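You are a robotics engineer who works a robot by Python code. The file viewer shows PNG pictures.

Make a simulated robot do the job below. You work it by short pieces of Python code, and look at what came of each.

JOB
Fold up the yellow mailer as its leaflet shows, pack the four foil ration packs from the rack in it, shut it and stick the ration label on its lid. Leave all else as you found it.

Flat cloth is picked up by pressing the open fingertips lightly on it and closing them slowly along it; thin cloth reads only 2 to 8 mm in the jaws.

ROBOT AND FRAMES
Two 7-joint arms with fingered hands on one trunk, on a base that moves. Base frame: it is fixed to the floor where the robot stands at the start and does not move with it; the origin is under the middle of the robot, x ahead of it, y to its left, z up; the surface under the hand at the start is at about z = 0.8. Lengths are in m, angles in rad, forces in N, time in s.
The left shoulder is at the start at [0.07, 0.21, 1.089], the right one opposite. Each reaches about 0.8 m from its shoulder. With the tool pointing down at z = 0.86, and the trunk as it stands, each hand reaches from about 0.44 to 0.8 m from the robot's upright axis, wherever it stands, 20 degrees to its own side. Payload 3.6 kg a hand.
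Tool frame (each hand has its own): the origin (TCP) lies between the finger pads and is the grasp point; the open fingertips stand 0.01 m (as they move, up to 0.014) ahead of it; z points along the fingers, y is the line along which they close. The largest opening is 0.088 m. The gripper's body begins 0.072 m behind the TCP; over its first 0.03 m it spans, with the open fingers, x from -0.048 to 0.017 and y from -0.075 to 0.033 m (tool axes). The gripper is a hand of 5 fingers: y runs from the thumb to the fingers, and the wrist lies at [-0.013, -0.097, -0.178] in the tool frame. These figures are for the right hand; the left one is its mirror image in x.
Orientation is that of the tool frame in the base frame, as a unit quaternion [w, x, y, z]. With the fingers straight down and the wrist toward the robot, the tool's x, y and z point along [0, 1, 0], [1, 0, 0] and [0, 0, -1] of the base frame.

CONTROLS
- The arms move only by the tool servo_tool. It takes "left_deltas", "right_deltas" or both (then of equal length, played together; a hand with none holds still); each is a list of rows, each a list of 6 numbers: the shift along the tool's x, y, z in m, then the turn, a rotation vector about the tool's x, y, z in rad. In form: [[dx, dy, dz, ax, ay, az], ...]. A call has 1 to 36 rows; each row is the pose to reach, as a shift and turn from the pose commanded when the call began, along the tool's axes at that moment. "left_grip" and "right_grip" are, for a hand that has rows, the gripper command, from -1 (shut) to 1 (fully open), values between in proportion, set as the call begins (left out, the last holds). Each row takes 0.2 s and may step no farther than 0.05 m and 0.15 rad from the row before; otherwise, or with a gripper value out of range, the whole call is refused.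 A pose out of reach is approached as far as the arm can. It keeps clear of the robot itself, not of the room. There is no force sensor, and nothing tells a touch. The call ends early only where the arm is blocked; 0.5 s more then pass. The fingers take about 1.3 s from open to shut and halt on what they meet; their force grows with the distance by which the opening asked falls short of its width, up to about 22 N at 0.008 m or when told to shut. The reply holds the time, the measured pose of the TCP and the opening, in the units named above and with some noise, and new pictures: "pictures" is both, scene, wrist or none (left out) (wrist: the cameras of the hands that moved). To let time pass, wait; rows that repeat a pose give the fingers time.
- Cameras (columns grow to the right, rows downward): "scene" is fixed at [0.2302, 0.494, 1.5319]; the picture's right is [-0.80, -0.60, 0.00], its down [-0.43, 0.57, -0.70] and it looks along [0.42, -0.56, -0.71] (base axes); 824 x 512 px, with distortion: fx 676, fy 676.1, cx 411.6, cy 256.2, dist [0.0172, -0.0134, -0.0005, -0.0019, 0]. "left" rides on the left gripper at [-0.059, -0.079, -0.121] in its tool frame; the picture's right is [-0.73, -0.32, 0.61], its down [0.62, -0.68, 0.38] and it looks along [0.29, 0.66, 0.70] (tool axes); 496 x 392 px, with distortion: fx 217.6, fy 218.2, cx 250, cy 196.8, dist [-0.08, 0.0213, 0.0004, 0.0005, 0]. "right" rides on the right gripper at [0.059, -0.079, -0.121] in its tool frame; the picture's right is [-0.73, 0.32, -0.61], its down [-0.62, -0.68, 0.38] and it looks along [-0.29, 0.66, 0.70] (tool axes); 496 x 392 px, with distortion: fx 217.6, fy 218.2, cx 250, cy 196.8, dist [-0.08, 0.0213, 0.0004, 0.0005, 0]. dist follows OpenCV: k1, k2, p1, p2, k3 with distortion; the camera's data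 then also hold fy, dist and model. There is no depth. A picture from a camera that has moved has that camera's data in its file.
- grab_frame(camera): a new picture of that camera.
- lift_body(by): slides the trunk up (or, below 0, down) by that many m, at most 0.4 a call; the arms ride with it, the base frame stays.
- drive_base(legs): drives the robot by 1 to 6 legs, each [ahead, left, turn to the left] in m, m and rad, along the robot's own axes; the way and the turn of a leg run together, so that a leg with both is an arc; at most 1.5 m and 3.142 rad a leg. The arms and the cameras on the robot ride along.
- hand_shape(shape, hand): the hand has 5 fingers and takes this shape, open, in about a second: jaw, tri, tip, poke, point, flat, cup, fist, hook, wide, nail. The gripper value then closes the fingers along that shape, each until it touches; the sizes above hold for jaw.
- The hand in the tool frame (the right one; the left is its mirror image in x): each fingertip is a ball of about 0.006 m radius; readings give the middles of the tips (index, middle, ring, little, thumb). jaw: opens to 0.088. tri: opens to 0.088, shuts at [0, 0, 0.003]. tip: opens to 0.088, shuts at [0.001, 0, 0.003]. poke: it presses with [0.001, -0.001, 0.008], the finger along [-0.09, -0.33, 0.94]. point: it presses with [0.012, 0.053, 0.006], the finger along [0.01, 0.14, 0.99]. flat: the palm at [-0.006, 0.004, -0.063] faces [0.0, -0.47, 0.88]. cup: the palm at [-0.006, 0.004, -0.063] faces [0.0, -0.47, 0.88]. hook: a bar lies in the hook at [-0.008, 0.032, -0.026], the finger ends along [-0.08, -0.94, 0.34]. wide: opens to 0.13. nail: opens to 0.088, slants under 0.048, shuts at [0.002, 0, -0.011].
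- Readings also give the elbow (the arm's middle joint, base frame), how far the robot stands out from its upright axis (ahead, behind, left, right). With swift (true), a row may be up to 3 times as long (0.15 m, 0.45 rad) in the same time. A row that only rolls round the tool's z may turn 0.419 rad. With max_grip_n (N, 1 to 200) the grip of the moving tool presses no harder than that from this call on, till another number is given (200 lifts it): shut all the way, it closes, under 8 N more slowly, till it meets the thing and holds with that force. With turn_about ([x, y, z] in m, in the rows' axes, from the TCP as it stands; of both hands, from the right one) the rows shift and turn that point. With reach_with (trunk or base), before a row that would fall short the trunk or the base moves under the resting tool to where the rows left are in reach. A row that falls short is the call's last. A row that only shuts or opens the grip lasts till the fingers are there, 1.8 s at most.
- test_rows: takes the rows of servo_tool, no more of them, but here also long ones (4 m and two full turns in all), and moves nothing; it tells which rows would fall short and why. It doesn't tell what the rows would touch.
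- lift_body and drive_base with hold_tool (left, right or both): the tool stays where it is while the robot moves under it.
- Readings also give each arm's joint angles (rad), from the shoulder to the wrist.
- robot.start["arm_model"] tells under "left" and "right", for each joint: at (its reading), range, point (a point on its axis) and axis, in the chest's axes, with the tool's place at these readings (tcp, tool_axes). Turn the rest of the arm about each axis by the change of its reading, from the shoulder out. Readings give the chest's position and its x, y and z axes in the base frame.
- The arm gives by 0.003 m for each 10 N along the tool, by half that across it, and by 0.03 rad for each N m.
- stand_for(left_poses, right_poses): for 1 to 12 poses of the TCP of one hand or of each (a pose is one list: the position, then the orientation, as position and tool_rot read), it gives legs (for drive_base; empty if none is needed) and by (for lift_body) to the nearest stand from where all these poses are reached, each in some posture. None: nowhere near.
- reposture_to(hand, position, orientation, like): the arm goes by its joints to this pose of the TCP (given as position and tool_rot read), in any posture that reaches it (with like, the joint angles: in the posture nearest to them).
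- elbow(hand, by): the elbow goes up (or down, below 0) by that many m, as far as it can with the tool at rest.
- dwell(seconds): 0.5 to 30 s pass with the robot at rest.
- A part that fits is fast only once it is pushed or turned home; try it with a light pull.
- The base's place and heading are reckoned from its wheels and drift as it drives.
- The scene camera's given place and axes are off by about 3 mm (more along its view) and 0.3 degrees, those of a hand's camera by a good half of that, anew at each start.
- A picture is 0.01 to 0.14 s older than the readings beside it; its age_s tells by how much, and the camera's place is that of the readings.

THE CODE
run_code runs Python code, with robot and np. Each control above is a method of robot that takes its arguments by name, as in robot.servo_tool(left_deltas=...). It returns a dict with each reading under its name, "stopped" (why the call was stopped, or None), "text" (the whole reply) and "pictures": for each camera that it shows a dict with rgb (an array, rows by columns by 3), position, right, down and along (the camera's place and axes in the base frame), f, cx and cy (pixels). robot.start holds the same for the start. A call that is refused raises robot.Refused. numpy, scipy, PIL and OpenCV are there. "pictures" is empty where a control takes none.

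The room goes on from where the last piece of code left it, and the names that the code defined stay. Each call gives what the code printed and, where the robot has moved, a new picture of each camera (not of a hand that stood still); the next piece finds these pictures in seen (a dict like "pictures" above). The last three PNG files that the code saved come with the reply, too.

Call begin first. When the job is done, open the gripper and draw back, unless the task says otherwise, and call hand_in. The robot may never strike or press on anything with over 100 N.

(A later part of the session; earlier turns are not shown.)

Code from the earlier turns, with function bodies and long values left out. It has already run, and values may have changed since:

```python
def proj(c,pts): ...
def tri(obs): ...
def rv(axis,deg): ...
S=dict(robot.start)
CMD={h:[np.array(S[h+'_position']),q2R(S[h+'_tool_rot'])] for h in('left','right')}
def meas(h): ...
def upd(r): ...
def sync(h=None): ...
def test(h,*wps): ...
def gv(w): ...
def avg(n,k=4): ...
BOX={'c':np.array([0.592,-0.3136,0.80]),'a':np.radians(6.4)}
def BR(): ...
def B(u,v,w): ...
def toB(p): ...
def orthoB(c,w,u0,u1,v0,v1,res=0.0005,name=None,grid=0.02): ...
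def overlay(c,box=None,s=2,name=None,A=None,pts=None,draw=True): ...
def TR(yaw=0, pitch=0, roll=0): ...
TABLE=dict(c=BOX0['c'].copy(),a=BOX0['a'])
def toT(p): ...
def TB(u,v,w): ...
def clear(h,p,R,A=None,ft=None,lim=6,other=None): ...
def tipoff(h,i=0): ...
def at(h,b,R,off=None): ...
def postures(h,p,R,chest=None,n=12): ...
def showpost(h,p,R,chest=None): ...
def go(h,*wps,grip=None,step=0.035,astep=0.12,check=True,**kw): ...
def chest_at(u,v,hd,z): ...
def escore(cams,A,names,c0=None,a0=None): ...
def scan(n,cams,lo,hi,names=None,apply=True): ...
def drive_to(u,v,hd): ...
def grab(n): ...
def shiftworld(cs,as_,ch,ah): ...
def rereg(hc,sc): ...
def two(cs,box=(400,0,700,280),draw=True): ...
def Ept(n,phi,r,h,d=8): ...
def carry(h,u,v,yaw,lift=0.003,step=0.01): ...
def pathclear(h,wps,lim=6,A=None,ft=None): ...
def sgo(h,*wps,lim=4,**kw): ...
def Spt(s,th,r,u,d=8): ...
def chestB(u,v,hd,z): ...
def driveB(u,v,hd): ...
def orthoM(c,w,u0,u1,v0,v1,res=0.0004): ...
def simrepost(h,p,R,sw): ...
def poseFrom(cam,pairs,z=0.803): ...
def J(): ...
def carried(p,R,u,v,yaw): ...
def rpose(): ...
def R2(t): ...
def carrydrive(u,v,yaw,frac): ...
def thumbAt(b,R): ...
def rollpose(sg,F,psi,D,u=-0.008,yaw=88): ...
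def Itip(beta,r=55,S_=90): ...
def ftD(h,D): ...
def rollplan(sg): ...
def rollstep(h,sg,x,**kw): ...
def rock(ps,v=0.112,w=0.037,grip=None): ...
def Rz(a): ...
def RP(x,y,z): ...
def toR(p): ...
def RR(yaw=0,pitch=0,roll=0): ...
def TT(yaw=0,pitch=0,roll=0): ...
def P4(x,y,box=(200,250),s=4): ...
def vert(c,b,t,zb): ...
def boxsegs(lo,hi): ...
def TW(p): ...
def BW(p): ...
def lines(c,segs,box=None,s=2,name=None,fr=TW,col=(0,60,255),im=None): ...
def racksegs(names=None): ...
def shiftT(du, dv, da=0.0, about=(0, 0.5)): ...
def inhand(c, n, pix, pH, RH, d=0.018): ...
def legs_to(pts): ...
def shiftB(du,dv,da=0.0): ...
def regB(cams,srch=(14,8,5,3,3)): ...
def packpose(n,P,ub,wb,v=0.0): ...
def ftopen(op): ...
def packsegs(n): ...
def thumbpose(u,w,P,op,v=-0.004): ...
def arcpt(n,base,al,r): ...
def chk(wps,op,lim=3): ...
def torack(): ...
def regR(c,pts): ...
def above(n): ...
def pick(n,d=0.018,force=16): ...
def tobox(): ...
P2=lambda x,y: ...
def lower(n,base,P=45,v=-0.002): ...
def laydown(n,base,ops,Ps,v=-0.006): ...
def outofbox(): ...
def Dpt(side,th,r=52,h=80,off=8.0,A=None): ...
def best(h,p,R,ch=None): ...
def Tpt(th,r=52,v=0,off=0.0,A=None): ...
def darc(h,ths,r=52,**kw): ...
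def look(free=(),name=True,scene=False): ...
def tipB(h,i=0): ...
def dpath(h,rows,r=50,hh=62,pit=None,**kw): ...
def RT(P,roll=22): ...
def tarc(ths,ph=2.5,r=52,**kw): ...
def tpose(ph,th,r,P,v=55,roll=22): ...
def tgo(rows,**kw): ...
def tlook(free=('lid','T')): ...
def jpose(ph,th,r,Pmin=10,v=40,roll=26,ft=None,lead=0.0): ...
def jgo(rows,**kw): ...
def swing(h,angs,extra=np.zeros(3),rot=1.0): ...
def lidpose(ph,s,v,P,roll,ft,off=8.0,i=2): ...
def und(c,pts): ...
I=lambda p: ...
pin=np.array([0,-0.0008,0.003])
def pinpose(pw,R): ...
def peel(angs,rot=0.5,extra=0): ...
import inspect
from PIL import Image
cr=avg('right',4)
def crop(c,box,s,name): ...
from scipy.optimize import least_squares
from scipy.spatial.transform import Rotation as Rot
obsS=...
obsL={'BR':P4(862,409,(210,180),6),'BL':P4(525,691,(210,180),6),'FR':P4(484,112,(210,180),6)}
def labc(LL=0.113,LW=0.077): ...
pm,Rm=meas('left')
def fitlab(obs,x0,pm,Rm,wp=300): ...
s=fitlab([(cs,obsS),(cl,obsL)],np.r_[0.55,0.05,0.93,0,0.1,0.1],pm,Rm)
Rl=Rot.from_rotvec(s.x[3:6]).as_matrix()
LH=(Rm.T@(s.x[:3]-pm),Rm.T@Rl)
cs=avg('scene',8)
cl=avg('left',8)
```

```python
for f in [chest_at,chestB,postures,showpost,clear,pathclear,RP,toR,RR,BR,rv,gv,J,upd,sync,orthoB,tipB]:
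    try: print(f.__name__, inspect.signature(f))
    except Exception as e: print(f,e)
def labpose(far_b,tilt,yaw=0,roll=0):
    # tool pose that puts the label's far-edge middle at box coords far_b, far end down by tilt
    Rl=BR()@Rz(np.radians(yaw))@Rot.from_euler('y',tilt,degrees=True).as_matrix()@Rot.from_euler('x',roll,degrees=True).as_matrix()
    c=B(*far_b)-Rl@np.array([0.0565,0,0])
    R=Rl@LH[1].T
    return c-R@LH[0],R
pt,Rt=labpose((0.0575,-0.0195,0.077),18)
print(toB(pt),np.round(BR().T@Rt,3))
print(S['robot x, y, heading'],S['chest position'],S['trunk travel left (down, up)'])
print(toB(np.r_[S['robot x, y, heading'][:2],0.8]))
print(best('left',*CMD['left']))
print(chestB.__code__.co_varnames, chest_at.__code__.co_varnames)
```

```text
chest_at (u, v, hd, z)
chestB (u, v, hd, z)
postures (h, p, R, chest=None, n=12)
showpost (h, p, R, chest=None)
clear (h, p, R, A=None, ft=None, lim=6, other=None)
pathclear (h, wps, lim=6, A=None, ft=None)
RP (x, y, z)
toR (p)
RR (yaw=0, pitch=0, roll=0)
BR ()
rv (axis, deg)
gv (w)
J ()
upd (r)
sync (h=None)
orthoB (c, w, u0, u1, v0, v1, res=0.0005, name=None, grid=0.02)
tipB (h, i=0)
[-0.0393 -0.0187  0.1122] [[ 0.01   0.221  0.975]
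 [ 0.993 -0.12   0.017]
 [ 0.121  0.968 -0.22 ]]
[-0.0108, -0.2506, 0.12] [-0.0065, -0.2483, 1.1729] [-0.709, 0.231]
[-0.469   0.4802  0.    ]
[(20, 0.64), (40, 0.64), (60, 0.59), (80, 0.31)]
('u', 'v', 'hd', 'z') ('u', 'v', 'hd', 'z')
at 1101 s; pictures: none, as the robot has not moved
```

```python
print(chestB(-0.58,-0.11,0,1.173))
print(S['chest position'],S['chest axes'])
showpost('left',*CMD['left'])
for (u,v,hd) in [(-0.58,-0.11,0),(-0.58,-0.2,0),(-0.58,-0.25,0),(-0.55,-0.2,0),(-0.58,-0.15,0)]:
    for z in (1.173,1.12):
        ch=chestB(u,v,hd,z)
        print(u,v,hd,z,'T',np.round(toT(B(u,v,0)),3),'L',best('left',pt,Rt,ch))
        print('     R',best('right',*at('right',(50,-20,85),TR(45,15,0)),ch))
```

```text
(array([ 0.1755, -0.8216,  1.173 ]), array([[ 0.877 , -0.4806,  0.    ],
       [ 0.4806,  0.877 ,  0.    ],
       [ 0.    ,  0.    ,  1.    ]]))
[-0.0065, -0.2483, 1.1729] [[0.993, 0.1185, -0.0022], [-0.1185, 0.993, 0.0], [0.0022, 0.0002, 1.0]]
left [(20, 0.64, 4), (40, 0.64, 4), (60, 0.59, 6), (80, 0.31, 6), (100, 0.03, 6), (120, -0.24, 6), (140, -0.47, 6)]
-0.58 -0.11 0 1.173 T [-0.469 -0.454  0.   ] L [(20, 0.66), (40, 0.51), (60, 0.24)]
     R [(20, 0.36), (40, 0.49), (60, 0.65), (80, 0.76), (100, 0.71), (120, 0.38), (140, 0.08)]
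-0.58 -0.11 0 1.12 T [-0.469 -0.454  0.   ] L [(20, 0.61), (40, 0.55), (60, 0.26)]
     R [(20, 0.23), (40, 0.37), (60, 0.54), (80, 0.72), (100, 0.74), (120, 0.41), (140, 0.11)]
-0.58 -0.2 0 1.173 T [-0.435 -0.538  0.   ] L [(20, 0.48), (40, 0.73), (60, 0.47), (80, 0.19)]
     R [(20, 0.25), (40, 0.38), (60, 0.46), (80, 0.49), (100, 0.47), (120, 0.39), (140, 0.12)]
-0.58 -0.2 0 1.12 T [-0.435 -0.538  0.   ] L [(20, 0.56), (40, 0.56), (60, 0.51), (80, 0.22)]
     R [(20, 0.24), (40, 0.38), (60, 0.48), (80, 0.52), (100, 0.5), (120, 0.42), (140, 0.17)]
-0.58 -0.25 0 1.173 T [-0.416 -0.584  0.   ] L [(20, 0.65), (40, 0.74), (60, 0.6), (80, 0.32)]
     R [(20, 0.12), (40, 0.23), (60, 0.3), (80, 0.32), (100, 0.3), (120, 0.23), (140, 0.12)]
-0.58 -0.25 0 1.12 T [-0.416 -0.584  0.   ] L [(20, 0.57), (40, 0.57), (60, 0.57), (80, 0.36), (100, 0.08)]
     R [(20, 0.12), (40, 0.24), (60, 0.32), (80, 0.35), (100, 0.34), (120, 0.27), (140, 0.16)]
-0.55 -0.2 0 1.173 T [-0.407 -0.526  0.   ] L [(20, 0.48), (40, 0.64), (60, 0.44), (80, 0.15)]
     R [(20, 0.28), (40, 0.42), (60, 0.51), (80, 0.55), (100, 0.51), (120, 0.4), (140, 0.13)]
-0.55 -0.2 0 1.12 T [-0.407 -0.526  0.   ] L [(20, 0.47), (40, 0.47), (60, 0.47), (80, 0.18)]
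     R [(20, 0.26), (40, 0.37), (60, 0.5), (80, 0.57), (100, 0.55), (120, 0.45), (140, 0.18)]
-0.58 -0.15 0 1.173 T [-0.454 -0.491  0.   ] L [(20, 0.68), (40, 0.61), (60, 0.34), (80, 0.06)]
     R [(20, 0.35), (40, 0.5), (60, 0.61), (80, 0.65), (100, 0.62), (120, 0.39), (140, 0.1)]
-0.58 -0.15 0 1.12 T [-0.454 -0.491  0.   ] L [(20, 0.57), (40, 0.57), (60, 0.37), (80, 0.08)]
     R [(20, 0.27), (40, 0.39), (60, 0.54), (80, 0.67), (100, 0.66), (120, 0.43), (140, 0.14)]
at 1101 s; pictures: none, as the robot has not moved
```

```python
print(S['stands out'])
p,R=CMD['left']
Rrob=Rz(S['robot x, y, heading'][2])
Rnew=Rrob@BR().T@Rt
pl=RP(0.53,0.19,0.99)
print(toR(p),toR(CMD['right'][0]))
print(test('left',(p+np.array([0,0,0.05]),R),(pl,Rnew)))
pr,Rr_=CMD['right']
print(test('right',(pr+np.array([0,0,0.06]),Rr_),(RP(0.47,-0.13,1.0),RR(30,20,10))))
```

```text
[0.59, 0.267, 0.384, 0.465]
[0.5433 0.2315 0.9365] [ 0.5289 -0.0109  0.9111]
every row is in reach
left fingertips at the last pose, as now bent (base frame): [[0.498, -0.006, 0.99], [0.496, 0.007, 0.99], [0.437, 0.015, 0.999], [0.432, 0.024, 1.001], [0.494, 0.001, 0.983]]
every row is in reach
right fingertips at the last pose, as now bent (base frame): [[0.505, -0.291, 1.014], [0.516, -0.301, 1.01], [0.524, -0.311, 1.012], [0.528, -0.328, 1.024], [0.433, -0.351, 0.98]]
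at 1101 s; pictures: scene
```

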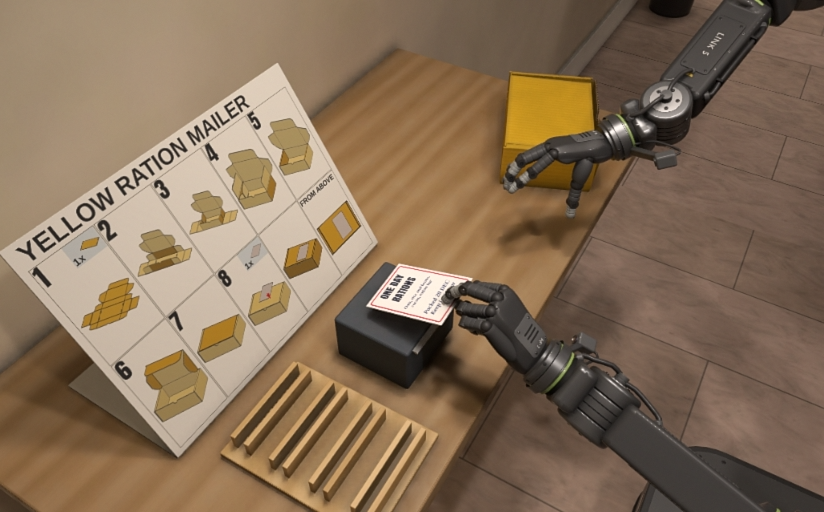

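```python
r=go('right',(pr+np.array([0,0,0.06]),Rr_),(RP(0.47,-0.13,1.0),RR(30,20,10)),step=0.02,astep=0.08)
r=go('left',(p+np.array([0,0,0.04]),R),(pl,Rnew),step=0.008,astep=0.03)
J()
print(S['left_opening'],S['left_elbow'],S['stands out'])
```

```text
right B [-81.  183.9 200. ] errB [ 0.1 -0.7  0. ] deg [ 0.5 -0.1  0.2] op 0.086 t 1103.4
left B [ 93.9 458.8 188.4] errB [ 0.2 -0.6 -1.6] deg [-0.2  0.1  0.1] op 0.0004 t 1106.2
qL [-0.161, 0.133, -0.089, 2.082, -2.227, -0.117, 2.187] qR [2.185, 1.07, -2.45, 2.316, 0.419, -0.394, 1.546]
0.0004 [0.0091, 0.005, 0.8657] [0.541, 0.267, 0.301, 0.546]
at 1106 s; pictures: scene, right, left
```

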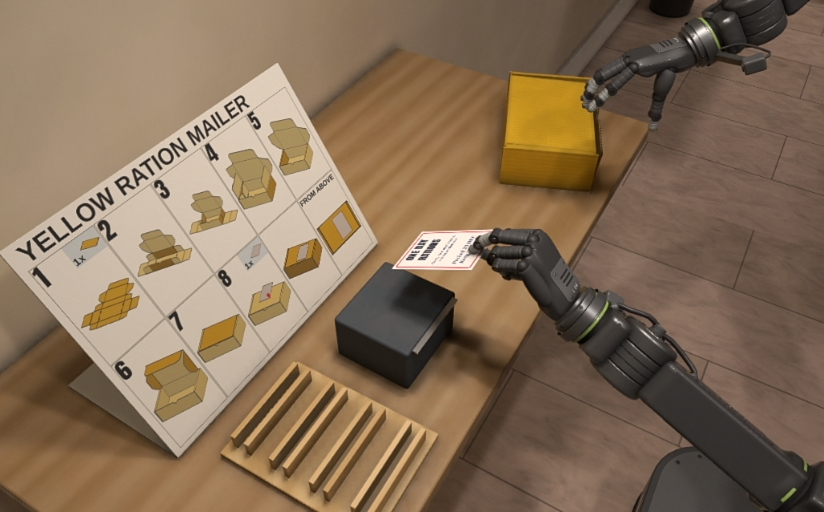

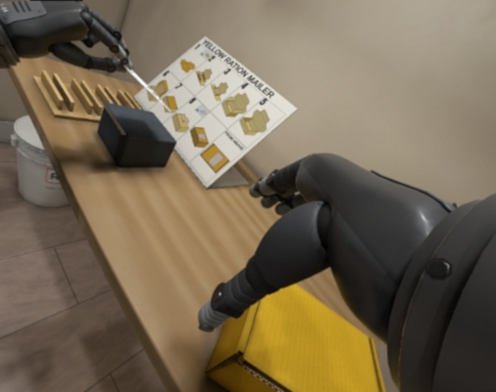

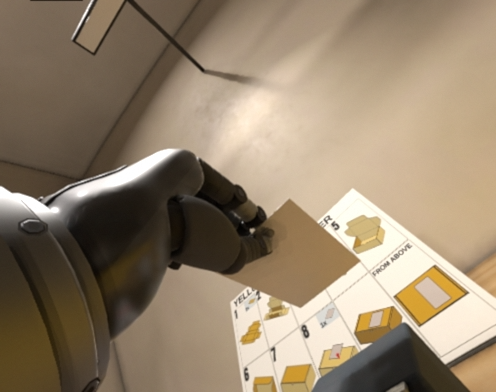

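```python
cl0=seen['left']
cs=avg('scene',3); cl=avg('left',3)
print(S['time'],S['left_fingertips'])
crop(cs,(375,205,535,295),6,'a.png')
crop(cl,(210,180,380,320),6,'b.png')
crop(cl0,(210,180,380,320),6,'c.png')
```

```text
1106.2 [[-0.0071, 0.0044, 0.0039], [0.0062, 0.0025, 0.0041], [0.0212, -0.0043, -0.0547], [0.0307, -0.0031, -0.0592], [0.0, -0.0056, 0.0019]]
at 1106 s; pictures: a.png, b.png, c.png
```

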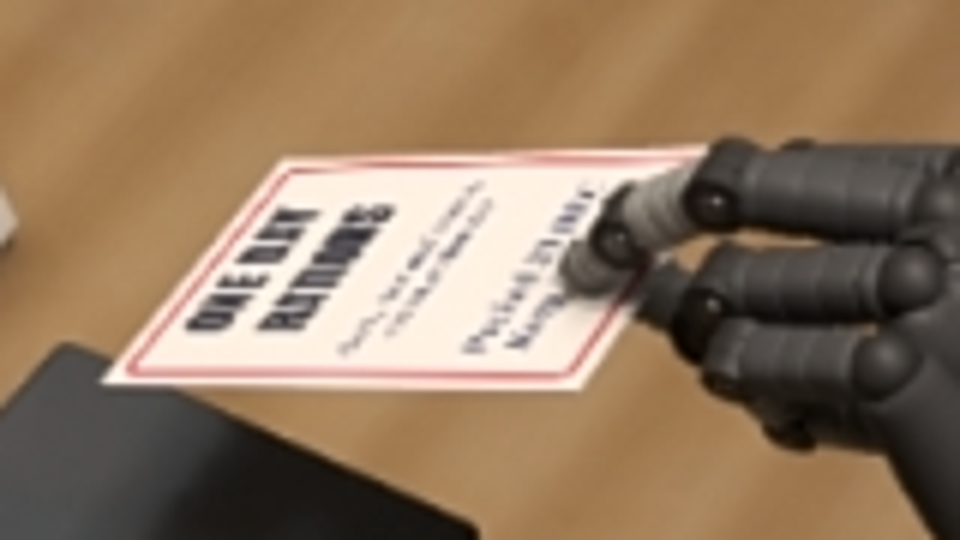

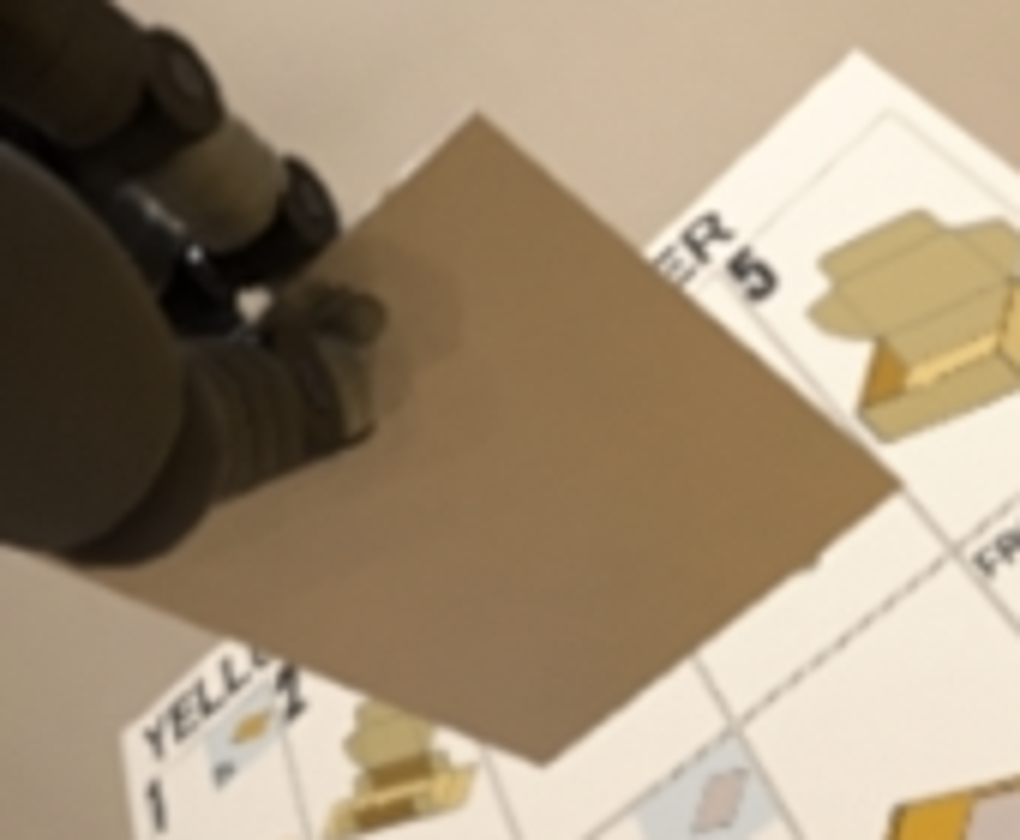

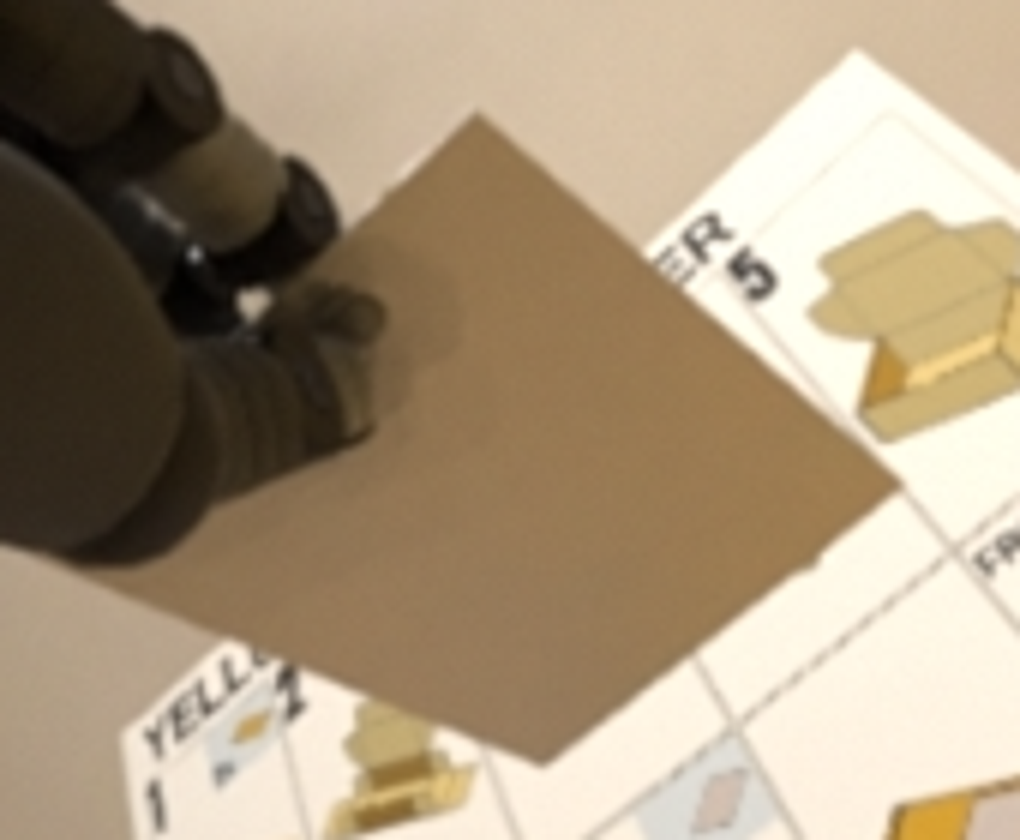

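```python
obsS={'BR':P4(282,158,(375,205),6),'BL':P4(99,384,(375,205),6),'FL':P4(580,391,(375,205),6)}
obsL={'BR':P4(903,486,(210,180),6),'BL':P4(542,768,(210,180),6),'FR':P4(477,109,(210,180),6)}
pm,Rm=meas('left')
def report(s,pm,Rm):
    Rl=Rot.from_rotvec(s.x[3:6]).as_matrix()
    print('res',np.round(s.fun,1))
    print('label in B', np.round(toB(s.x[:3]),4), 'ypr B',np.round(Rot.from_matrix(BR().T@Rl).as_euler('ZYX',degrees=True),1),'ypr T',np.round(Rot.from_matrix(Rz(-TABLE['a'])@Rl).as_euler('ZYX',degrees=True),1))
    H=(Rm.T@(s.x[:3]-pm),Rm.T@Rl)
    print('pin in label',np.round(Rl.T@(pm+Rm@pin-s.x[:3]),4),'in hand ypr',np.round(Rot.from_matrix(np.array([[0,0,1.],[1,0,0],[0,1,0]])@H[1]).as_euler('ZYX',degrees=True),1))
    return H
x0=np.r_[pm+Rm@LH[0],Rot.from_matrix(Rm@LH[1]).as_rotvec()]
s=fitlab([(cs,obsS),(cl,obsL)],x0,pm,Rm)
print('old',np.round(Rot.from_matrix(np.array([[0,0,1.],[1,0,0],[0,1,0]])@LH[1]).as_euler('ZYX',degrees=True),1))
LH=report(s,pm,Rm)
r=robot.dwell(seconds=2); upd(r)
print(S['time'],S['left_fingertips'])
cl2=avg('left',3)
crop(cl2,(210,180,380,320),6,'b.png')
```

```text
old [-1.6  5.1 -6.9]
res [ 0.8 -1.4  0.8 -0.8 -0.8 -0.8 -0.1 -0.1 -1.   1.5  0.3  0.6  0.5]
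label in B [0.1333 0.4457 0.1658] ypr B [-20.4  26.4   0.5] ypr T [ 1.7 26.4  0.5]
pin in label [-0.0441 -0.0013  0.0018] in hand ypr [-1.3 13.4 -6.7]
1108.2 [[-0.0066, 0.0048, 0.0024], [0.0045, 0.0019, 0.0038], [0.0212, -0.0043, -0.0547], [0.0307, -0.0031, -0.0592], [0.0, -0.0056, 0.0019]]
at 1108 s; pictures: scene, b.png
```

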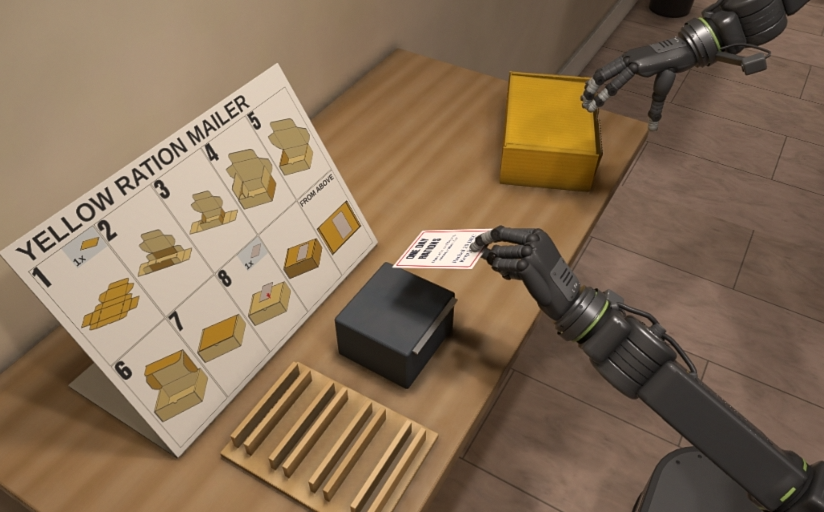

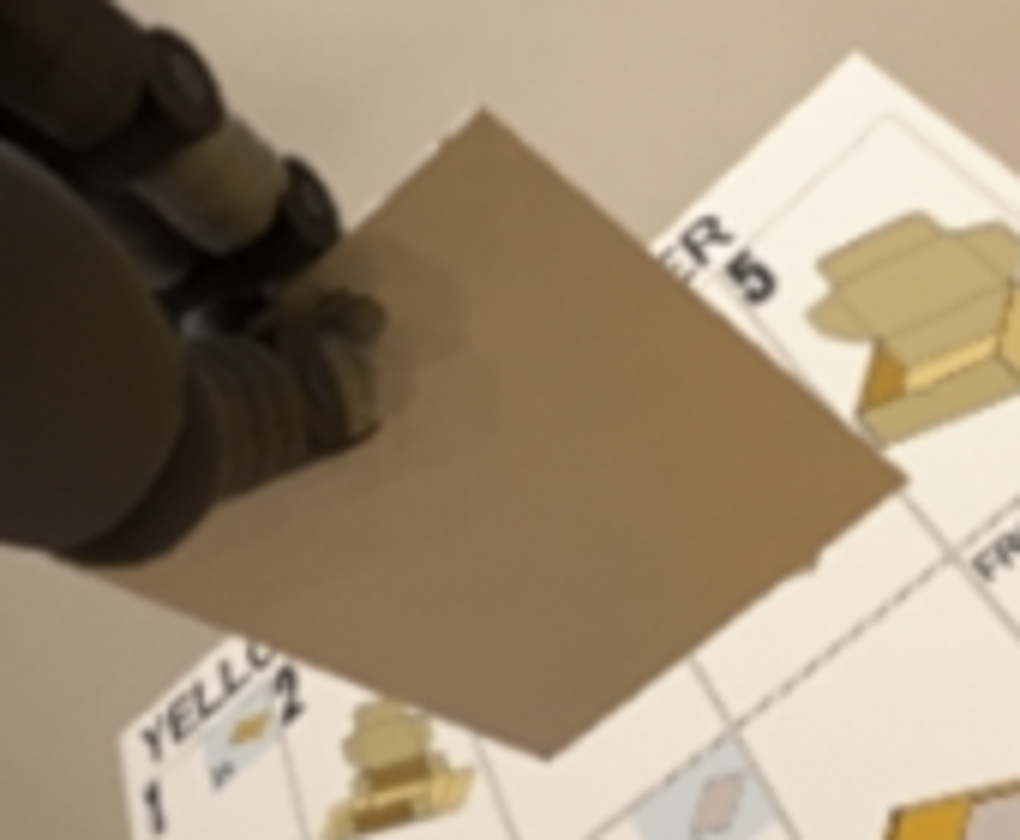

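```python
import cv2
def edgepts(c,a,b,t0=0.15,t1=0.85,n=14,half=4):
    g=cv2.GaussianBlur(np.asarray(c['rgb'],np.float32),(0,0),0.6)
    a=np.array(a,float);b=np.array(b,float);d=(b-a)/np.linalg.norm(b-a);nn=np.array([-d[1],d[0]])
    out=[]
    ss=np.arange(-half,half+0.01,0.25)
    for t in np.linspace(t0,t1,n):
        p=a+(b-a)*t
        xy=(p[None]+ss[:,None]*nn[None]).astype(np.float32)
        v=cv2.remap(g,xy[:,0][None],xy[:,1][None],cv2.INTER_CUBIC)[0]
        gr=np.linalg.norm(v[4:]-v[:-4],axis=1); i=np.argmax(gr)
        lo,hi=max(0,i-4),min(len(gr),i+5); w=np.maximum(gr[lo:hi]-0.5*gr[i],0)
        out.append(p+nn*(ss[2:-2][lo:hi]@w/w.sum()))
    return np.array(out)
def lfit(P):
    m=P.mean(0);d=np.linalg.svd(P-m)[2][0]; n=np.array([-d[1],d[0]]); r=(P-m)@n
    k=np.abs(r)<max(0.35,1.5*np.median(np.abs(r))); P=P[k]
    m=P.mean(0);d=np.linalg.svd(P-m)[2][0]; n=np.array([-d[1],d[0]]); return n,n@m
def inter(l1,l2): return np.linalg.solve(np.array([l1[0],l2[0]]),[l1[1],l2[1]])
GL={'FR':np.array(P4(480,108,(210,180),6)),'BR':np.array(P4(906,483,(210,180),6)),'BL':np.array(P4(545,765,(210,180),6)),'FL':np.array(P4(60,555,(210,180),6)),'FM':np.array(P4(345,232,(210,180),6))}
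def cornersL(c,G=None):
    G=G or GL
    e1=lfit(edgepts(c,G['FM'],G['FR'],0.15,0.8,8)); e2=lfit(edgepts(c,G['FR'],G['BR'],0.1,0.9)); e3=lfit(edgepts(c,G['BR'],G['BL'],0.1,0.9)); e4=lfit(edgepts(c,G['BL'],G['FL'],0.1,0.85))
    return {'FR':inter(e1,e2),'BR':inter(e2,e3),'BL':inter(e3,e4)}
def pc(d): print({k:np.round(v,2).tolist() for k,v in d.items()})
pc(cornersL(cl)); pc(cornersL(cl2))
for i in range(3):
    r=robot.dwell(seconds=1); upd(r)
    c=grab('left'); pc(cornersL(c)); print(S['time'],S['left_fingertips'][:2],S['left_fingertips'][4])
```

```text
{'FR': [289.2, 198.11], 'BR': [360.72, 260.46], 'BL': [300.25, 307.75]}
{'FR': [290.06, 197.15], 'BR': [361.58, 259.67], 'BL': [300.96, 306.67]}
{'FR': [289.55, 197.82], 'BR': [362.57, 259.54], 'BL': [301.78, 306.21]}
1109.2 [[-0.0066, 0.0048, 0.0024], [0.0074, 0.0022, 0.0043]] [0.0, -0.0056, 0.0019]
{'FR': [289.75, 197.35], 'BR': [362.56, 259.08], 'BL': [302.26, 307.09]}
1110.2 [[-0.0066, 0.0048, 0.0024], [0.006, 0.0018, 0.0037]] [0.0, -0.0056, 0.0019]
{'FR': [289.83, 197.29], 'BR': [362.37, 259.14], 'BL': [302.25, 307.05]}
1111.2 [[-0.0066, 0.0048, 0.0024], [0.006, 0.0018, 0.0037]] [0.0, -0.0056, 0.0019]
at 1111 s; pictures: scene
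```

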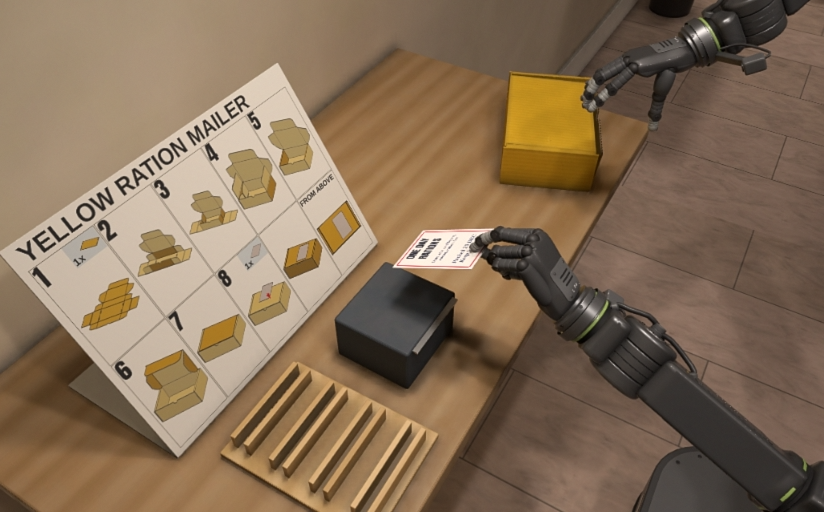

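```python
hd=S['robot x, y, heading'][2]
legs=legs_to([(TB(-0.56,-0.15,0),hd)])
print(legs)
r=robot.drive_base(legs=legs); upd(r); sync()
print(r['stopped'],S['time'],S['robot x, y, heading'])
c=grab('left'); pc(cornersL(c)); print(S['left_fingertips'][:2],S['left_fingertips'][4])
```

```text
None [0.0495, -0.5339, 0.116] T [-0.555 -0.155  0.373] B [-0.547  0.199  0.373]
None
Traceback (most recent call last):
  File "code214", line 4, in <module>
    r=robot.drive_base(legs=legs); upd(r); sync()
Refused: legs must be a list of 1 to 6 entries
at 1114 s; pictures: scene, right, left
```

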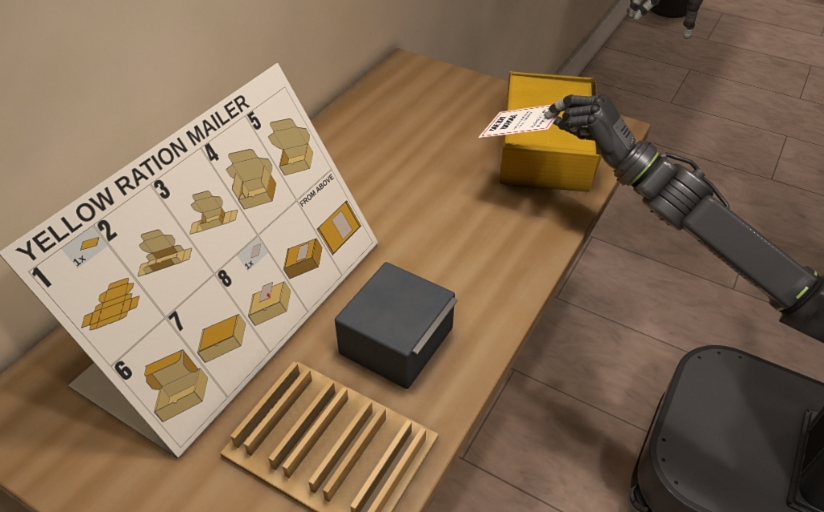

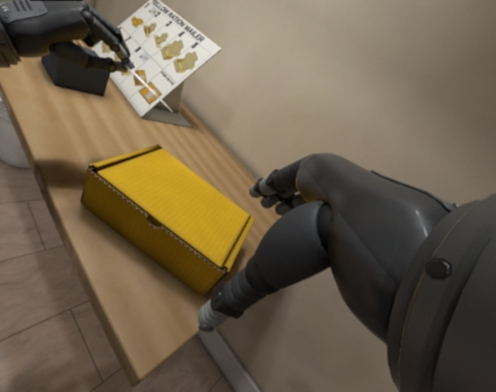

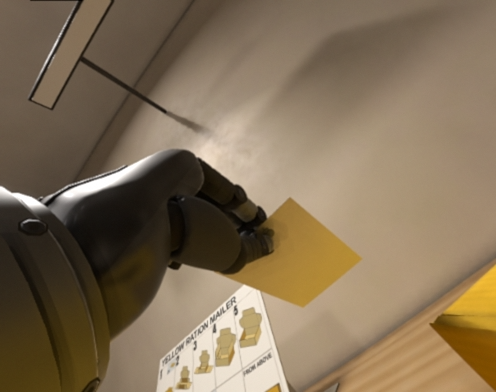

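```python
c=grab('left'); pc(cornersL(c))
shiftB(-0.002,-0.014)
legs_to([(B(-0.58,-0.19,0),BOX['a'])])
c=grab('left'); pc(cornersL(c)); print(S['left_fingertips'][:2],S['left_fingertips'][4])
print(toB(CMD['left'][0]),toB(CMD['right'][0]))
```

```text
{'FR': [289.47, 196.45], 'BR': [362.44, 258.51], 'BL': [302.61, 307.4]}
None [0.2155, -0.9117, 0.487] T [-0.439 -0.534  0.372] B [-0.582 -0.196  0.372]
{'FR': [289.32, 196.42], 'BR': [362.35, 258.39], 'BL': [302.66, 307.48]}
[[-0.0066, 0.0048, 0.0024], [0.006, 0.0018, 0.0037]] [-0.0008, -0.0054, 0.0027]
[-0.054  -0.0131  0.1882] [-0.117  -0.3316  0.1999]
at 1119 s; pictures: scene, right, left
```

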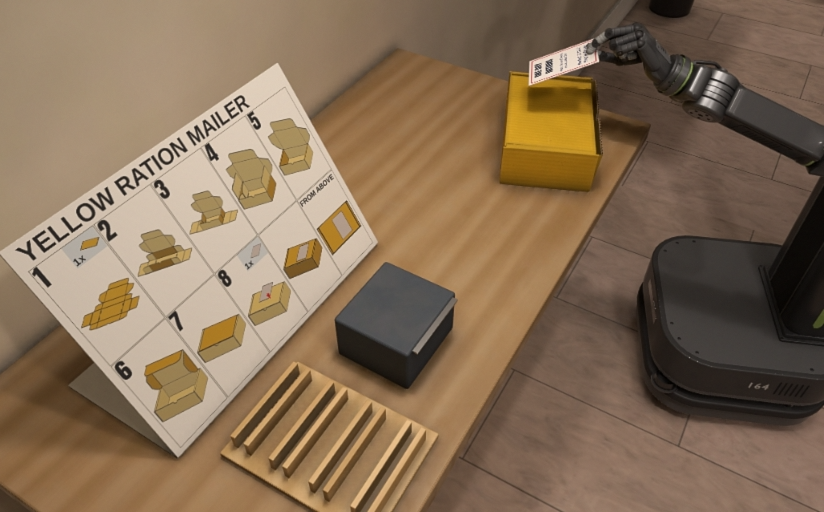

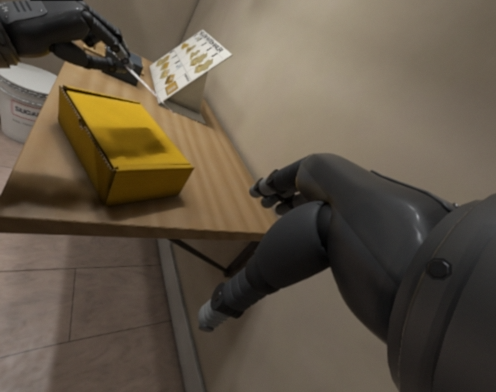

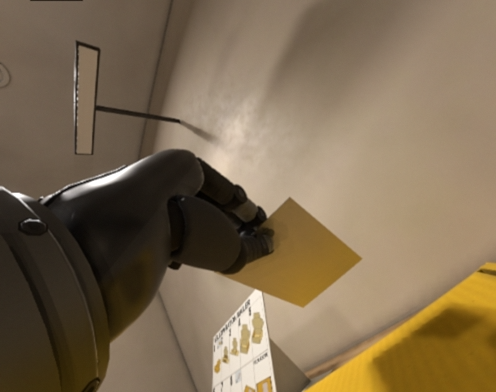

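```python
r=robot.hand_shape(shape='poke',hand='right'); upd(r)
cr=avg('right',3); cl=avg('left',3)
print(BOX)
try:
    print(regB([cr]))
except Exception as e: print(e)
print(BOX)
overlay(cr,(20,60,240,230),5,'a.png')
overlay(cl,(250,180,496,392),4,'b.png')
```

```text
{'c': array([ 0.6362, -0.4596,  0.8   ]), 'a': np.float64(0.501304516152834)}
fit {'x': -3.4, 'y': -10.2, 'a': -1.5} n [132] med 0.43
shift [-7.9 -7.3  0. ] -1.53
None
{'c': array([ 0.6329, -0.4698,  0.8   ]), 'a': np.float64(0.4745538620736114)}
at 1120 s; pictures: scene, right, a.png, b.png
```

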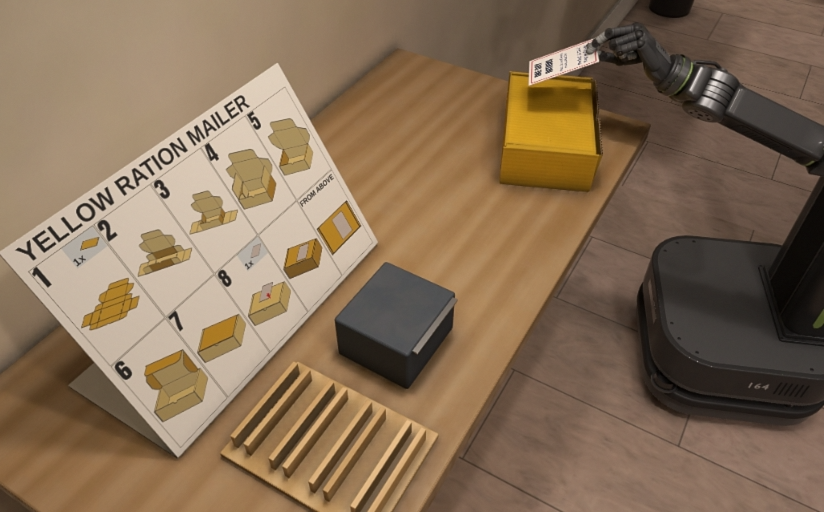

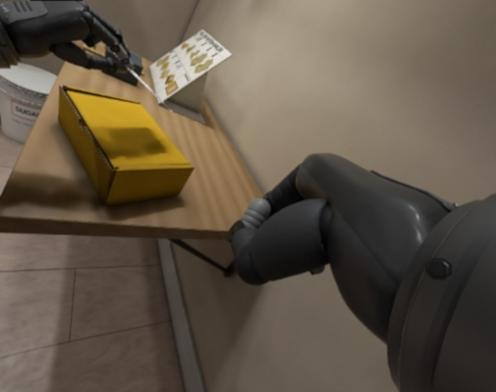

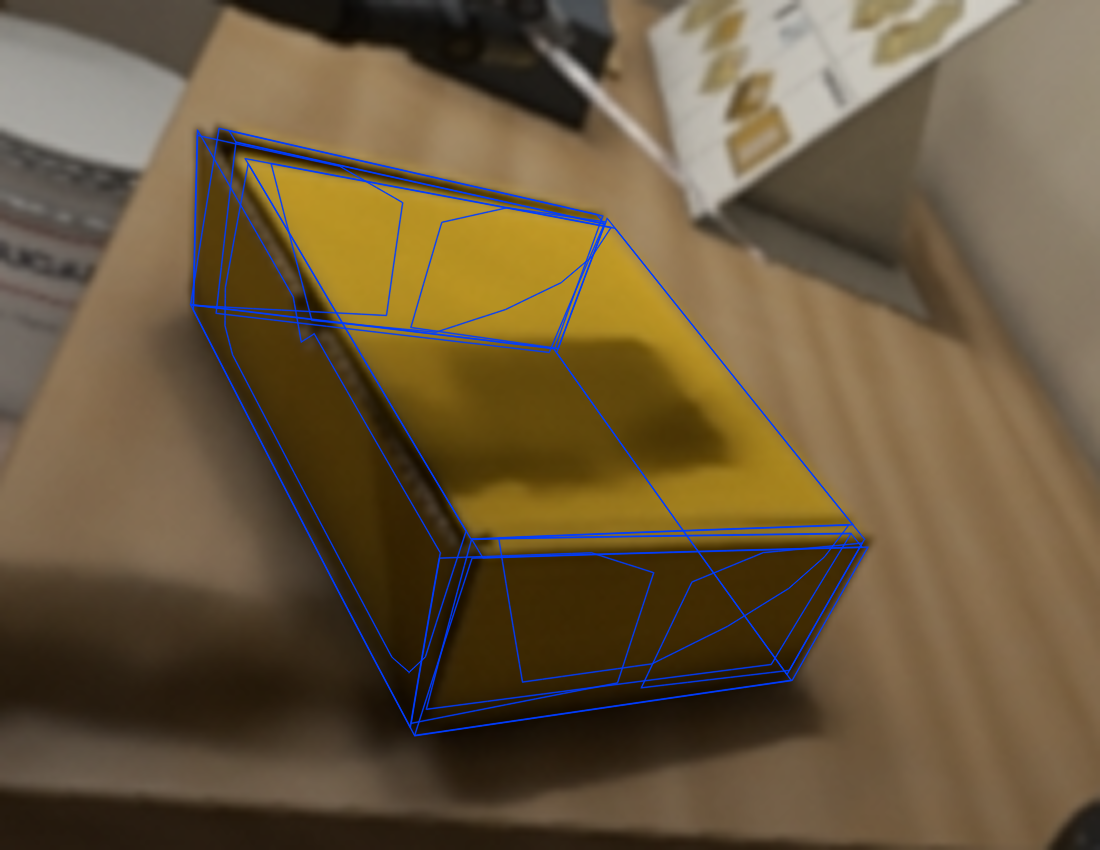

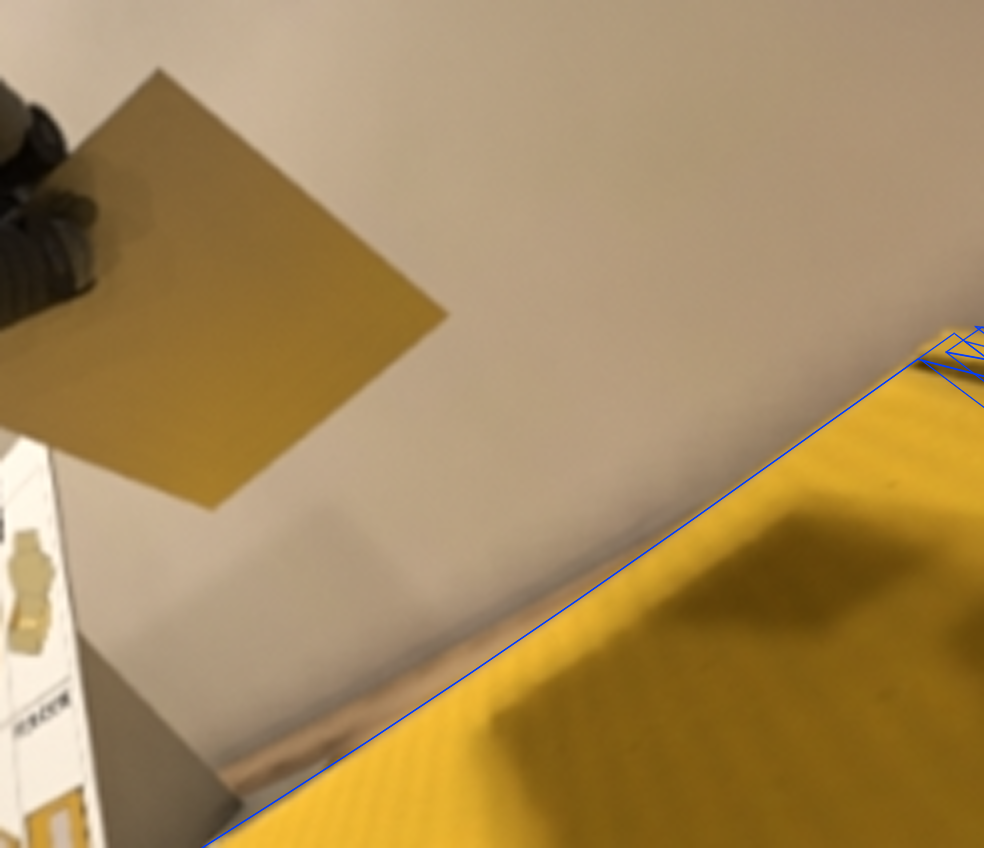

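```python
print(tipoff('right'),S['right_fingertips'],S['right_opening'])
for yw in (45,60,75,90):
    print(yw,best('right',*at('right',(50,-20,85),TR(yw,20,0))), best('right',*at('right',(30,-110,150),TR(yw,20,0))))
showpost('right',*CMD['right'])
J(); print(S['right_elbow'])
for tl in (26,22,19):
    pt,Rt=labpose((0.0575,-0.0195,0.077),tl)
    print(tl,toB(pt),np.degrees(np.arccos(-Rt[2,2])),best('left',pt,Rt),'wrist',toB(pt+Rt@np.array([0.013,-0.097,-0.178])),'cam',toB(pt+Rt@np.array([-0.059,-0.079,-0.121])))
showpost('left',*CMD['left']); print(S['left_elbow'])
```

```text
[0.0009 0.005  0.0036] [[0.0009, 0.005, 0.0036], [-0.0075, -0.0031, -0.0347], [-0.0229, -0.0061, -0.0406], [-0.0317, -0.0063, -0.0468], [0.0082, 0.0, -0.0322]] 0.0
45 [(20, 0.19), (40, 0.31), (60, 0.38), (80, 0.41), (100, 0.39), (120, 0.31), (140, 0.12)] [(20, 0.28), (40, 0.41), (60, 0.57), (80, 0.74), (100, 0.74), (120, 0.42), (140, 0.14)]
60 [(20, 0.19), (40, 0.3), (60, 0.37), (80, 0.4), (100, 0.38), (120, 0.18)] [(20, 0.26), (40, 0.44), (60, 0.64), (80, 0.76), (100, 0.75), (120, 0.42), (140, 0.12)]
75 [(20, 0.13), (40, 0.2), (60, 0.24), (80, 0.26), (100, 0.22)] [(20, 0.17), (40, 0.35), (60, 0.55), (80, 0.7), (100, 0.48)]
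90 [] [(40, 0.18), (60, 0.32), (80, 0.45), (100, 0.21)]
right [(20, -0.11, 6), (40, 0.14, 6), (60, 0.21, 4), (80, 0.21, 4), (100, 0.21, 4), (120, -0.03, 3), (140, -0.32, 3)]
qL [-0.161, 0.134, -0.091, 2.082, -2.225, -0.119, 2.187] qR [2.192, 1.065, -2.452, 2.318, 0.426, -0.401, 1.545]
[0.6273, -1.2241, 1.2474]
26 [-0.0349 -0.0209  0.1241] 77.4961799980546 [(20, 0.49), (40, 0.68), (60, 0.49), (80, 0.21)] wrist [-0.2291  0.0037  0.07  ] cam [-0.1717 -0.0701  0.0672]
22 [-0.038  -0.0209  0.1176] 81.4961460831765 [(20, 0.66), (40, 0.69), (60, 0.43), (80, 0.16)] wrist [-0.228   0.0037  0.05  ] cam [-0.1704 -0.0701  0.0513]
19 [-0.04   -0.0209  0.1125] 84.49612112643875 [(20, 0.66), (40, 0.62), (60, 0.38), (80, 0.11)] wrist [-0.2262  0.0037  0.0351] cam [-0.1688 -0.0701  0.0394]
left [(20, 0.44, 4), (40, 0.44, 4), (60, 0.44, 4), (80, 0.23, 6), (100, -0.06, 6), (120, -0.32, 6), (140, -0.56, 6)]
[0.1451, -0.6715, 0.8673]
at 1120 s; pictures: none, as the robot has not moved
```

```python
pt,Rt=labpose((0.0575,-0.0195,0.077+0.02),26)
w1=at('right',(-20,-220,190),TR(45,20,0)); w2=at('right',(45,-135,135),TR(55,20,0))
print(test('right',w1,w2))
r=go('right',w1,w2,step=0.025,astep=0.1)
r=go('left',(pt,Rt),step=0.008,astep=0.03)
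cr=avg('right',3); cl=avg('left',3); cs=avg('scene',3)
pc(cornersL(cl))
crop(cr,(0,0,330,300),3,'a.png')
crop(cs,(480,40,660,200),5,'b.png')
```

```text
every row is in reach
right fingertips at the last pose, as now bent (base frame): [[0.733, -0.568, 0.936], [0.739, -0.59, 0.969], [0.752, -0.597, 0.974], [0.762, -0.601, 0.979], [0.724, -0.584, 0.968]]
right B [  41.5 -139.2  138.4] errB [-0.8  1.2  1.7] deg [-0.  -0.1  0.2] op 0.0 t 1123.0
left B [-35.5 -19.5 143.8] errB [-0.6  1.5 -0.3] deg [ 0.1 -0.2 -0.2] op 0.0004 t 1124.7
{'FR': [288.69, 196.87], 'BR': [360.15, 257.72], 'BL': [301.76, 307.97]}
at 1125 s; pictures: scene, right, left, a.png, b.png
```

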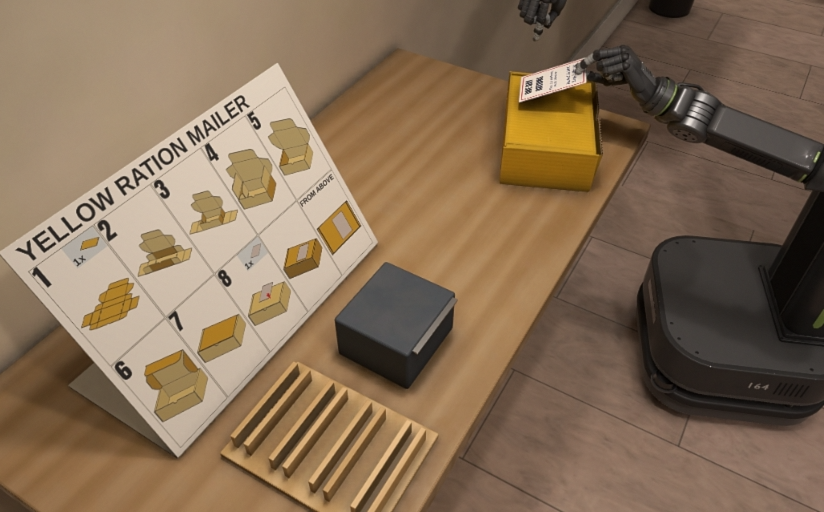

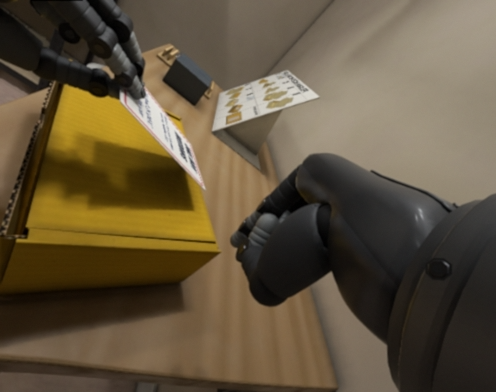

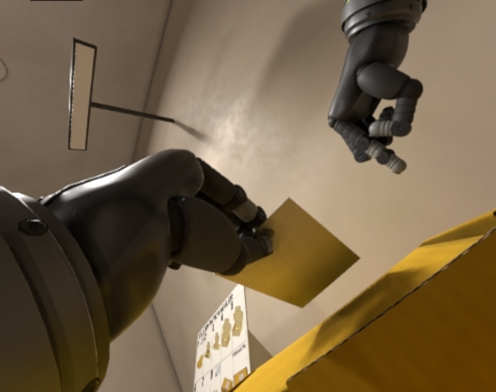

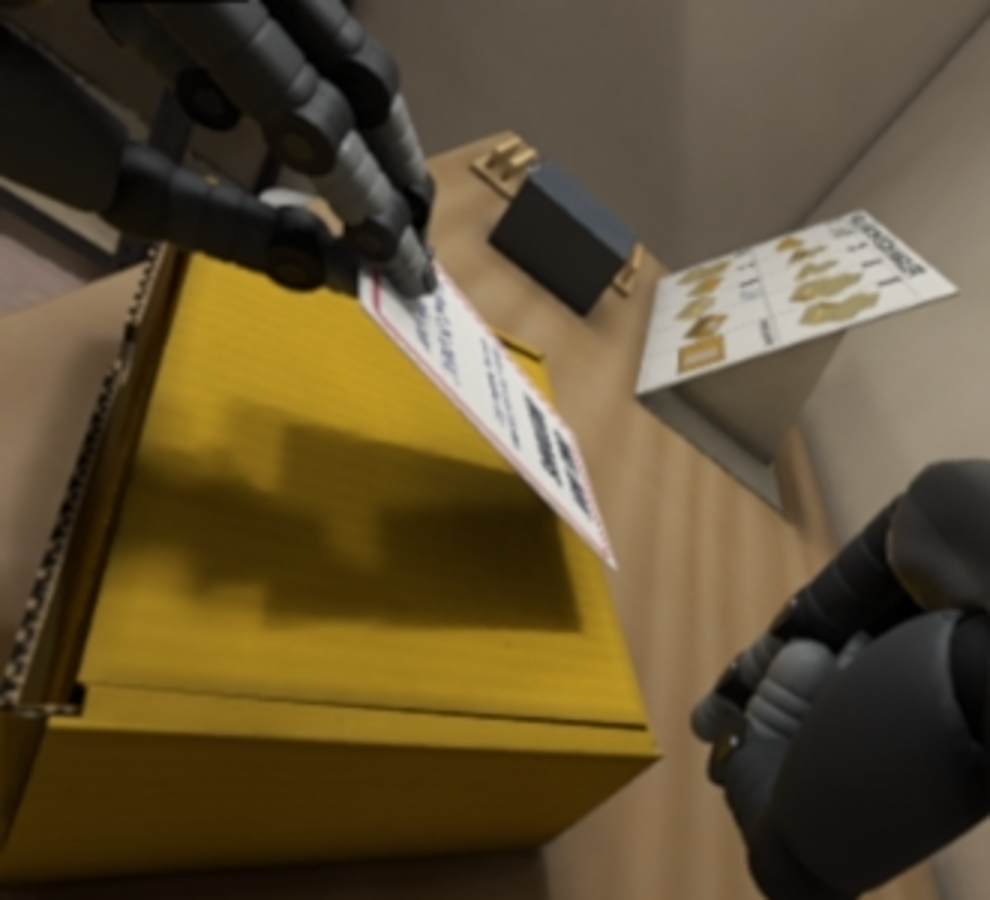

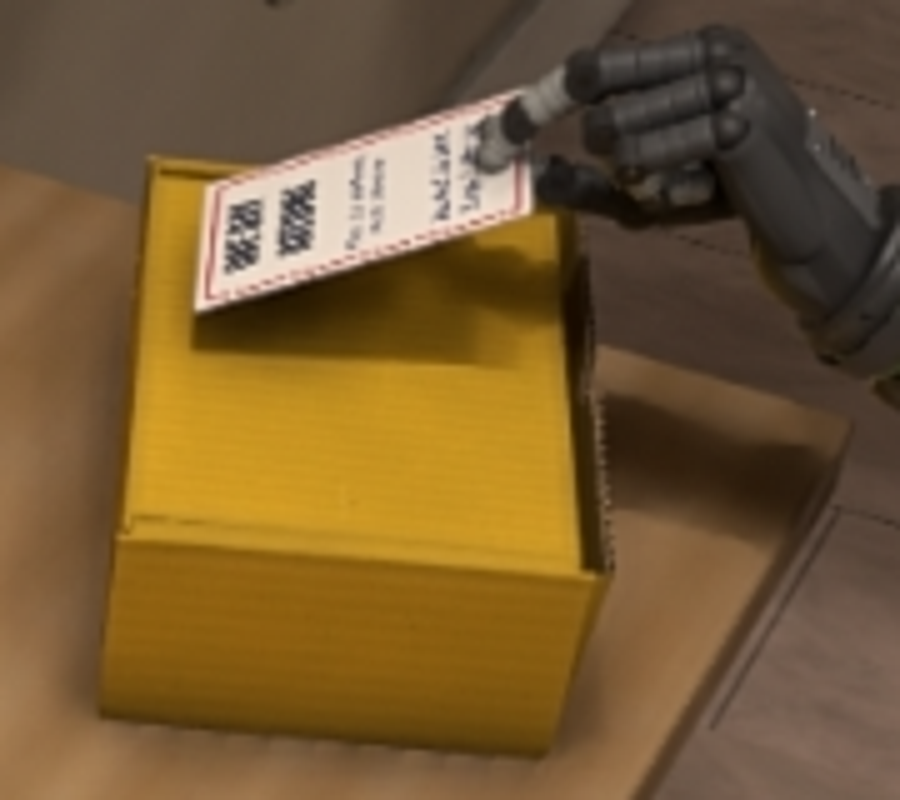

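```python
print(regB([cr,cl],srch=(5,3,3)))
overlay(cr,(0,60,240,310),4,'a.png')
obsR={'BR':P4(617,573,(0,0),3),'FR':P4(359,303,(0,0),3),'BL':P4(572,432,(0,0),3)}
obsL=cornersL(cl)
pm,Rm=meas('left')
x0=np.r_[pm+Rm@LH[0],Rot.from_matrix(Rm@LH[1]).as_rotvec()]
s=fitlab([(cr,obsR),(cl,obsL)],x0,pm,Rm)
H=report(s,pm,Rm)
Rl=Rot.from_rotvec(s.x[3:6]).as_matrix()
for k,v in labc().items(): print(k,np.round(toB(s.x[:3]+Rl@v),4))
for k in obsR: print(k,np.round(toB(tri([(cr,*obsR[k]),(cl,*obsL[k])])[0]),4),tri([(cr,*obsR[k]),(cl,*obsL[k])])[1])
overlay(cl,(230,180,496,392),4,'b.png')
```

```text
fit {'x': -3.5, 'y': 4.9, 'a': 2.2} n [33, 107] med 0.85
shift [-0.8  6.   0. ] 2.17
None
res [-1.3  0.3  0.4  1.3 -0.5  1.4 -1.   0.  -0.7 -0.9 -1.1 -0.4  0.2]
label in B [ 0.0076 -0.0237  0.1226] ypr B [-3.4 25.3 -2.1] ypr T [18.7 25.3 -2.1]
pin in label [-0.0449 -0.0029  0.0006] in hand ypr [-2.2 12.8 -8.6]
BR [ 0.0569 -0.0651  0.0997]
BL [0.0603 0.0118 0.0972]
FL [-0.0417  0.0178  0.1455]
FR [-0.0451 -0.0591  0.148 ]
BR [ 0.0589 -0.0646  0.0993] [0.000613315556843217, 0.000613315556843478]
FR [-0.0453 -0.0592  0.1481] [0.0007040439523550015, 0.0007040439523549823]
BL [0.0607 0.0122 0.0974] [0.0014430950434546003, 0.001443095043454813]
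at 1125 s; pictures: a.png, b.png
```

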